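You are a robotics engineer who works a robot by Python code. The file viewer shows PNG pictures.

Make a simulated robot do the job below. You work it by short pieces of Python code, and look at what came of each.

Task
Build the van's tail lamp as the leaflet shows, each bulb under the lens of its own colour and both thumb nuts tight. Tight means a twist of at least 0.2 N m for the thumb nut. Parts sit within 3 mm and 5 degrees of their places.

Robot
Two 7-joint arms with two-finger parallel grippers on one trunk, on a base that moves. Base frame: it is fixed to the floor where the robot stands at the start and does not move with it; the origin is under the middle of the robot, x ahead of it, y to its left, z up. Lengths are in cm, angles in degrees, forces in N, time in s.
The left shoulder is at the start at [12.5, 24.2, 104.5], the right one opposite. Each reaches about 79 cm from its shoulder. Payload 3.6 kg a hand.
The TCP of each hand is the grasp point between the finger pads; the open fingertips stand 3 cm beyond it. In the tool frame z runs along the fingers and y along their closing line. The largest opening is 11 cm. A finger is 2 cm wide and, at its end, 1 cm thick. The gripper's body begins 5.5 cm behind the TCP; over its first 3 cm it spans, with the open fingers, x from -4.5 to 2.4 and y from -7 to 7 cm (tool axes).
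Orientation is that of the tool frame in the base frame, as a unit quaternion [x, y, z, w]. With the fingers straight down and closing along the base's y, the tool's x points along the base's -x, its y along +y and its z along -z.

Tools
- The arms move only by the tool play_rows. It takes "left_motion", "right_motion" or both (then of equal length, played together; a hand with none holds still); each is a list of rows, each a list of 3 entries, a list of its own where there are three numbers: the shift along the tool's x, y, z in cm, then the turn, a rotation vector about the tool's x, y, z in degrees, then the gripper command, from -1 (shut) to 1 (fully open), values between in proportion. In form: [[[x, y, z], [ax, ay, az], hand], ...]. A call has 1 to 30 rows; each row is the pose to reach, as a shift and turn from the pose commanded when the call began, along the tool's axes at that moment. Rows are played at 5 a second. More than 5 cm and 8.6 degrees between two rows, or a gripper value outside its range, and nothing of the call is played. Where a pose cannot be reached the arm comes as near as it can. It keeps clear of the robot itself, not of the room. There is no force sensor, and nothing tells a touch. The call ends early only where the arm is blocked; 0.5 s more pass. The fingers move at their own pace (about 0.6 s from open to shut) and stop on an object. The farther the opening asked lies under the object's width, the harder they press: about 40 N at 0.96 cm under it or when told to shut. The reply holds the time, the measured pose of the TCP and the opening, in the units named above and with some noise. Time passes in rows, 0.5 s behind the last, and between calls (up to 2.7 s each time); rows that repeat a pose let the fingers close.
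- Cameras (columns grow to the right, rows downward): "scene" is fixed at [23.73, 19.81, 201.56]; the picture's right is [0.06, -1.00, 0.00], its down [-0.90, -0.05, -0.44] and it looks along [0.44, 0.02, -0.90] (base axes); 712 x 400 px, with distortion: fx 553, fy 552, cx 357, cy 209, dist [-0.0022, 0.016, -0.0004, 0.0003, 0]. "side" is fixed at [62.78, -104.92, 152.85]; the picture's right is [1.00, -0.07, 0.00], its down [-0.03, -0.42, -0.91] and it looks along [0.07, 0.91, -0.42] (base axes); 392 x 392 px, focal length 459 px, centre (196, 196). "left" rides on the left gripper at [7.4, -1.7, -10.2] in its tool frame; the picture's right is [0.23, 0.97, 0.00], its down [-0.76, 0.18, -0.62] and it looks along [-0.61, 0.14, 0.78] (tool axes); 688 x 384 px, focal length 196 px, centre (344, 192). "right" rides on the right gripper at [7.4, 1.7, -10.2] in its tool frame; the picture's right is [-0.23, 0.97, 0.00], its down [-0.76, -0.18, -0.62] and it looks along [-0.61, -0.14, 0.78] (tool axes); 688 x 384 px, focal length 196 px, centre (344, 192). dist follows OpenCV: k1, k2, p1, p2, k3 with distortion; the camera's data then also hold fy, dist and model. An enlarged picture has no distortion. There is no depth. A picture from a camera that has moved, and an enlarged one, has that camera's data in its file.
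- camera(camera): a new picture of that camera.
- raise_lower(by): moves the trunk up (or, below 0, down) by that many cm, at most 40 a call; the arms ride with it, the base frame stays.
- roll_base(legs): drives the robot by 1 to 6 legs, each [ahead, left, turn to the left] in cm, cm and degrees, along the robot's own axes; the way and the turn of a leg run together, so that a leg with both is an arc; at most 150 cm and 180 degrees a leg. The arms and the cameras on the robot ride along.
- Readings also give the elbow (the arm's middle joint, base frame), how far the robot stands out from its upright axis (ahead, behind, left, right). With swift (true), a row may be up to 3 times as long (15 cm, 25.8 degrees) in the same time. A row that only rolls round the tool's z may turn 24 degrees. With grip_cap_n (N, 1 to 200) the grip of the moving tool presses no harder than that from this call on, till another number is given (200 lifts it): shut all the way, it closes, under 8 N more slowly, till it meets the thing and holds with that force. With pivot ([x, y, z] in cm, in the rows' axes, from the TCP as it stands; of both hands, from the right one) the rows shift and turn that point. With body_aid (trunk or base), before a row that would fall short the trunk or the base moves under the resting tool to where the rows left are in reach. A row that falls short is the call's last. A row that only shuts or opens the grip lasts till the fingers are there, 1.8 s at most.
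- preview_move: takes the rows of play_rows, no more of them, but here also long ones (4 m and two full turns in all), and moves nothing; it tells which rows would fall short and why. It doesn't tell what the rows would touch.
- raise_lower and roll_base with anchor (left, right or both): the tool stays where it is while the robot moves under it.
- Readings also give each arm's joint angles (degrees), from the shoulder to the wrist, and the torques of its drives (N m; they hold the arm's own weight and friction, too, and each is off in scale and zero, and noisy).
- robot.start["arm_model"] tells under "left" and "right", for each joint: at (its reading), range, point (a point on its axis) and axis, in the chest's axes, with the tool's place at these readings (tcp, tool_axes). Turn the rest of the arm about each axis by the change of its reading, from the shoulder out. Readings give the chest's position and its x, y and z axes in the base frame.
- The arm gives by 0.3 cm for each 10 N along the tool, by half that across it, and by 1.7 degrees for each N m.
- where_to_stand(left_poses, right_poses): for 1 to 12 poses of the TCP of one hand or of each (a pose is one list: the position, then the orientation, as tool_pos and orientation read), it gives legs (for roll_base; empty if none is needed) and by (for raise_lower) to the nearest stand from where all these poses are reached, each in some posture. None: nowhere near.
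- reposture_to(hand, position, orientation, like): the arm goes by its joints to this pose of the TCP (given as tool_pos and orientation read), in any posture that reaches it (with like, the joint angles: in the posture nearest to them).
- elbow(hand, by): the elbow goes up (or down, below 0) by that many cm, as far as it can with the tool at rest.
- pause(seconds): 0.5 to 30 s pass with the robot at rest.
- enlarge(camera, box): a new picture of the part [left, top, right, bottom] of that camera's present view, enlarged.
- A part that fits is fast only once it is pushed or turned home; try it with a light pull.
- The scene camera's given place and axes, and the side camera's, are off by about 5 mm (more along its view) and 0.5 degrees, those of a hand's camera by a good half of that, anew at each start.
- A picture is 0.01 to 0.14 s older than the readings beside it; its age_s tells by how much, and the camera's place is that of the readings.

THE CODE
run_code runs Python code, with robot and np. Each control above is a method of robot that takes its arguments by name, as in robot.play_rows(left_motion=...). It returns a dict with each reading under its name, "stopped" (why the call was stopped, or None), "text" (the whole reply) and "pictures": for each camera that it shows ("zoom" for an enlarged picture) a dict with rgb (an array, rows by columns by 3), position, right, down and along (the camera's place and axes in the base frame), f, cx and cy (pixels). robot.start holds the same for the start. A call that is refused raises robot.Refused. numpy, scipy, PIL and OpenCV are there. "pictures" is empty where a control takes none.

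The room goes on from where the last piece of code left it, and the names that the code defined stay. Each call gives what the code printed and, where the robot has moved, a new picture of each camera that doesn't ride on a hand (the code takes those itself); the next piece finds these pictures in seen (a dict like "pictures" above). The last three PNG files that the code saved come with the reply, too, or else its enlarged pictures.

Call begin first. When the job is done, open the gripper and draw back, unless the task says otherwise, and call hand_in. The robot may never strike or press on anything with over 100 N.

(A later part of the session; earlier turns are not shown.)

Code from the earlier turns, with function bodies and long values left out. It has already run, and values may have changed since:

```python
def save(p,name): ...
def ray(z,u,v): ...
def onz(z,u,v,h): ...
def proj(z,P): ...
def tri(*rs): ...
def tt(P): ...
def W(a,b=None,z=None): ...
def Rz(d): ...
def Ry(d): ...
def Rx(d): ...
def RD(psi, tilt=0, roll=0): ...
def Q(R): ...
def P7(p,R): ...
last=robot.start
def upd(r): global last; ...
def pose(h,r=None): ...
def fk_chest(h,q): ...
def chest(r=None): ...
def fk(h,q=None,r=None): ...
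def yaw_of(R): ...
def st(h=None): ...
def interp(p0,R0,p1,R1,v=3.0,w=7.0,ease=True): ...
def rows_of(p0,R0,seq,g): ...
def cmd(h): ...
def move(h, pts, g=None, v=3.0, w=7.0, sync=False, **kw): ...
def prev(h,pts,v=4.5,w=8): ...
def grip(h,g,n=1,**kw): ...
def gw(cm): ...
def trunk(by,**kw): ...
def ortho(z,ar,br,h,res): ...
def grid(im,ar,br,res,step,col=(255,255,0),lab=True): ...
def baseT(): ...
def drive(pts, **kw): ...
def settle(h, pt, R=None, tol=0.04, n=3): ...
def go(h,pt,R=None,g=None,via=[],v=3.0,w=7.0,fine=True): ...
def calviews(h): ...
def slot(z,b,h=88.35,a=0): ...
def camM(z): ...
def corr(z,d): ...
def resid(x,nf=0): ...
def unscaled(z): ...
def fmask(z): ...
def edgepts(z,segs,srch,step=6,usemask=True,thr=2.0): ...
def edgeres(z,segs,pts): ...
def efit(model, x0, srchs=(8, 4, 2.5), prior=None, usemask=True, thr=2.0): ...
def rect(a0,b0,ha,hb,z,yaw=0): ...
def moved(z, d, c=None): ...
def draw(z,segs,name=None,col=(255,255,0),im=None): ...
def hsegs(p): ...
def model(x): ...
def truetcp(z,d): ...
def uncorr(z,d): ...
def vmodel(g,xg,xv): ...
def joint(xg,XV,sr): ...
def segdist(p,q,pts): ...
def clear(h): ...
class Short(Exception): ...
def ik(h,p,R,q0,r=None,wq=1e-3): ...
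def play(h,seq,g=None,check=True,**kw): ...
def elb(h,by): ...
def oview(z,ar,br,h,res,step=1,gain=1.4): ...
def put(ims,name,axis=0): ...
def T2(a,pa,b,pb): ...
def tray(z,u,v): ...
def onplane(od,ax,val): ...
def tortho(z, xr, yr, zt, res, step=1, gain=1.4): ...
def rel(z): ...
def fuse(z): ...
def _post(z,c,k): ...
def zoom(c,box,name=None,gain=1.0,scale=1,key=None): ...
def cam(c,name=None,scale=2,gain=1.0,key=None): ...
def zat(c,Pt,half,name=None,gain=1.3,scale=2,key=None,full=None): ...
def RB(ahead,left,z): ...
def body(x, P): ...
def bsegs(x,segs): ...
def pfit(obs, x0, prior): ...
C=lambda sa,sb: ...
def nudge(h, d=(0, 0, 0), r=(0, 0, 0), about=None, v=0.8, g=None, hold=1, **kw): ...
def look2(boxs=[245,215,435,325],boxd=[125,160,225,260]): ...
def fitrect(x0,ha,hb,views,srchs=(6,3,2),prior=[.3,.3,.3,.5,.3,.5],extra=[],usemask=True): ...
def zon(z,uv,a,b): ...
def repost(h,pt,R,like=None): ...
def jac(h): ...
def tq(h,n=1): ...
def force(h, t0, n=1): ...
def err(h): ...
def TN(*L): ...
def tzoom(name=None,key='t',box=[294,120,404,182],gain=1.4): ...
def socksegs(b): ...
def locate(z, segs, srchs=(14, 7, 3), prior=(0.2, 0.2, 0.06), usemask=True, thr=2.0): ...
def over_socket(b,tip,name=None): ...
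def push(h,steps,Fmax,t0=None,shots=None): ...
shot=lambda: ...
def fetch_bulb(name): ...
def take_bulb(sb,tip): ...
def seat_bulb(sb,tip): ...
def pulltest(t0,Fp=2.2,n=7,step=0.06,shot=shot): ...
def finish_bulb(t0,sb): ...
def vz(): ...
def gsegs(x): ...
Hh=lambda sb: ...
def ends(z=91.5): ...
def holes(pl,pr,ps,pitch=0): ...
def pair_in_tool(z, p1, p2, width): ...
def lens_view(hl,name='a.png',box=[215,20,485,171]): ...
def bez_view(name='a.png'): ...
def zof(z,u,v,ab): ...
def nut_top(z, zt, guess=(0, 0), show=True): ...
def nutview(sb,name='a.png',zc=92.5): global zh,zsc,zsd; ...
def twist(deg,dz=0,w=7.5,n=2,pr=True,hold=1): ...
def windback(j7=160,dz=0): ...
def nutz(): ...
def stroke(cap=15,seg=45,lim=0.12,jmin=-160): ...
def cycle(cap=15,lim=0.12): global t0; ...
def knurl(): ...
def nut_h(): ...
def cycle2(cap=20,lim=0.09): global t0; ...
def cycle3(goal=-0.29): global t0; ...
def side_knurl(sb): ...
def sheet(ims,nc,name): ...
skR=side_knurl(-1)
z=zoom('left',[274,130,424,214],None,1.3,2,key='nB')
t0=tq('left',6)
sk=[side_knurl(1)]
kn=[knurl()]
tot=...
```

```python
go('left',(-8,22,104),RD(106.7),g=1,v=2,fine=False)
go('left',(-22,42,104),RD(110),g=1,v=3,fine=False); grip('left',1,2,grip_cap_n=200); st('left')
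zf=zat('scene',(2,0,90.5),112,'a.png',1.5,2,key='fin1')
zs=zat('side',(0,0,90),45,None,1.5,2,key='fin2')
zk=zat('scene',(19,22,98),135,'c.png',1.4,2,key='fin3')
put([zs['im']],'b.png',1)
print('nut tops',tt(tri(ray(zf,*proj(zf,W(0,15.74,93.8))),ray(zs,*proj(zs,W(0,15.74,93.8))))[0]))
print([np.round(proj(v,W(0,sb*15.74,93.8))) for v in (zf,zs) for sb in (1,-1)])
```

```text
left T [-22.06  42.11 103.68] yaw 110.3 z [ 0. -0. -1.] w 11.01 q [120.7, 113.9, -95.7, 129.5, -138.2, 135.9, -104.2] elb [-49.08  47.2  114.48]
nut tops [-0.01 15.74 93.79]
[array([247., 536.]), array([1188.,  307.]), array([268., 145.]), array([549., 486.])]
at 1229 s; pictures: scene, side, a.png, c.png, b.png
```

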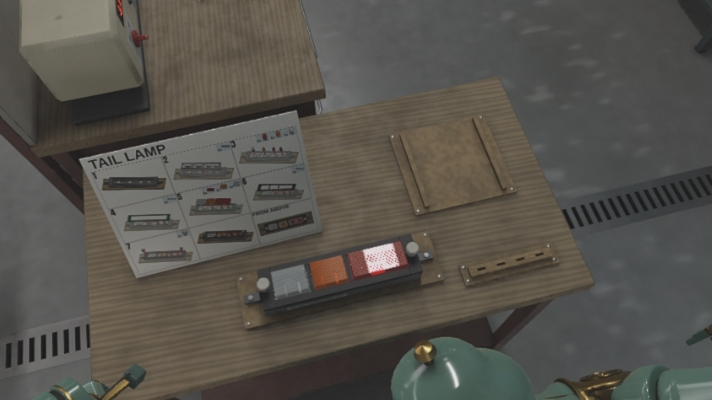

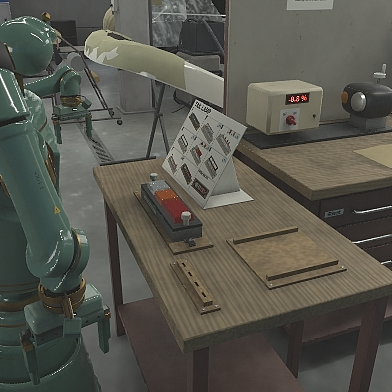

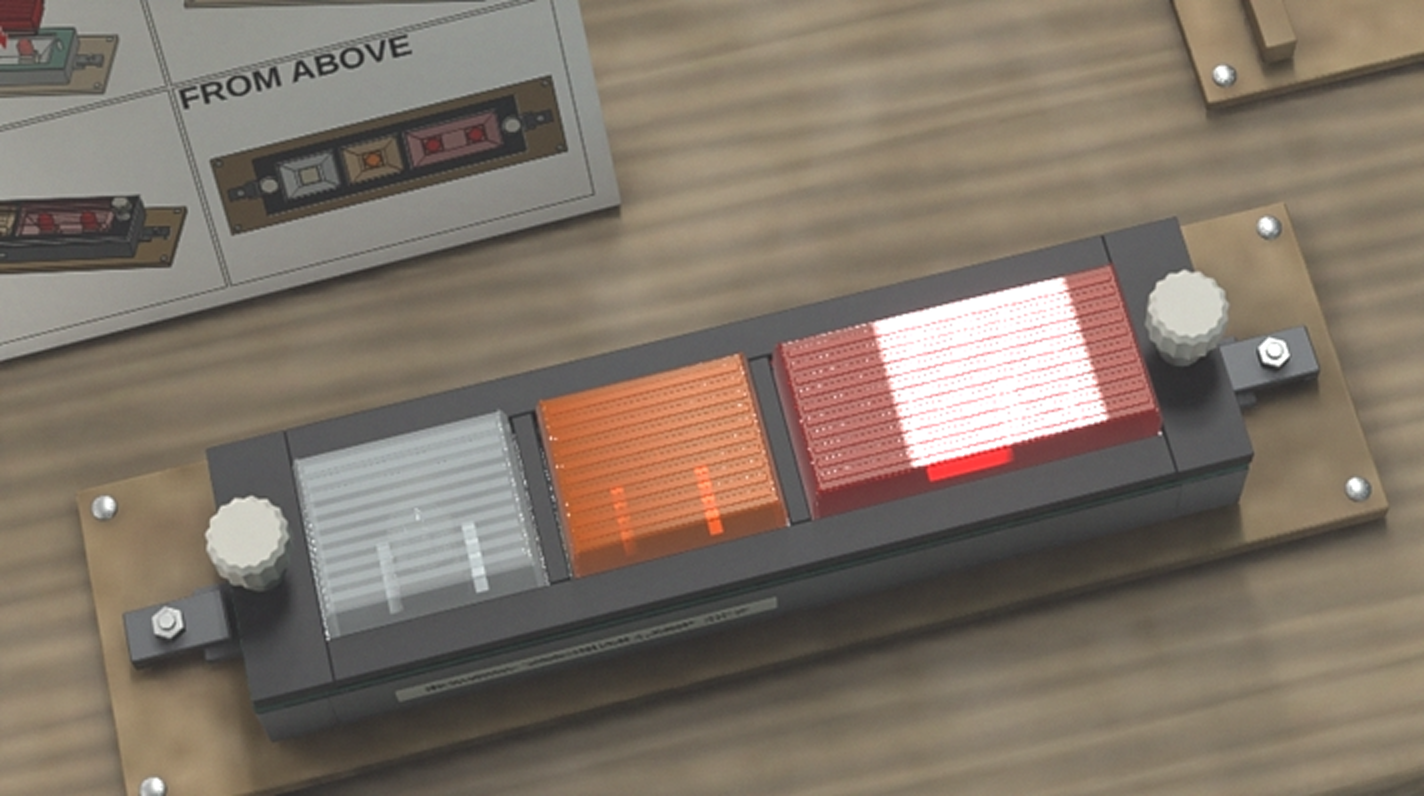

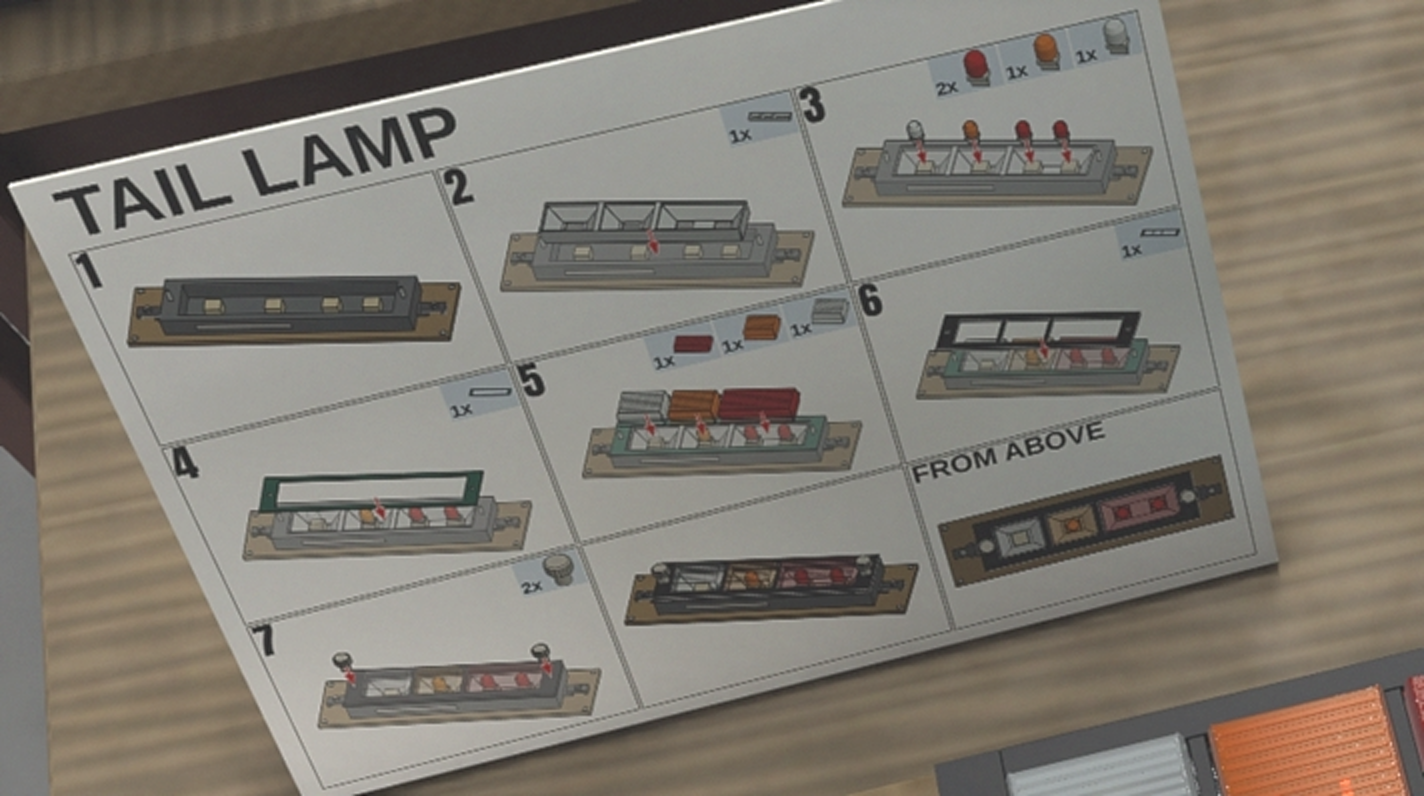

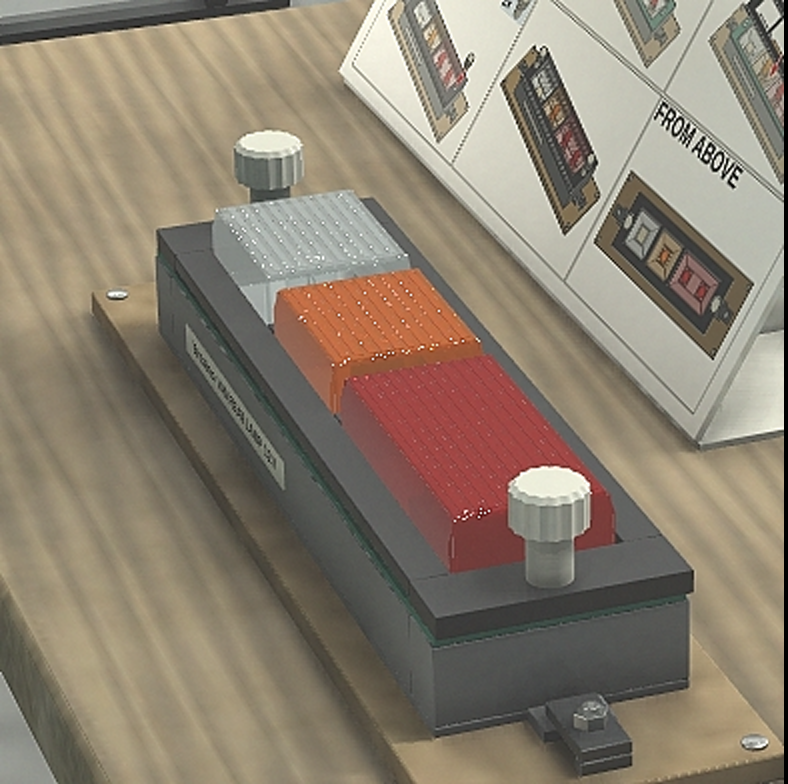

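Request:
hand_in()

```text
Handed in.
```

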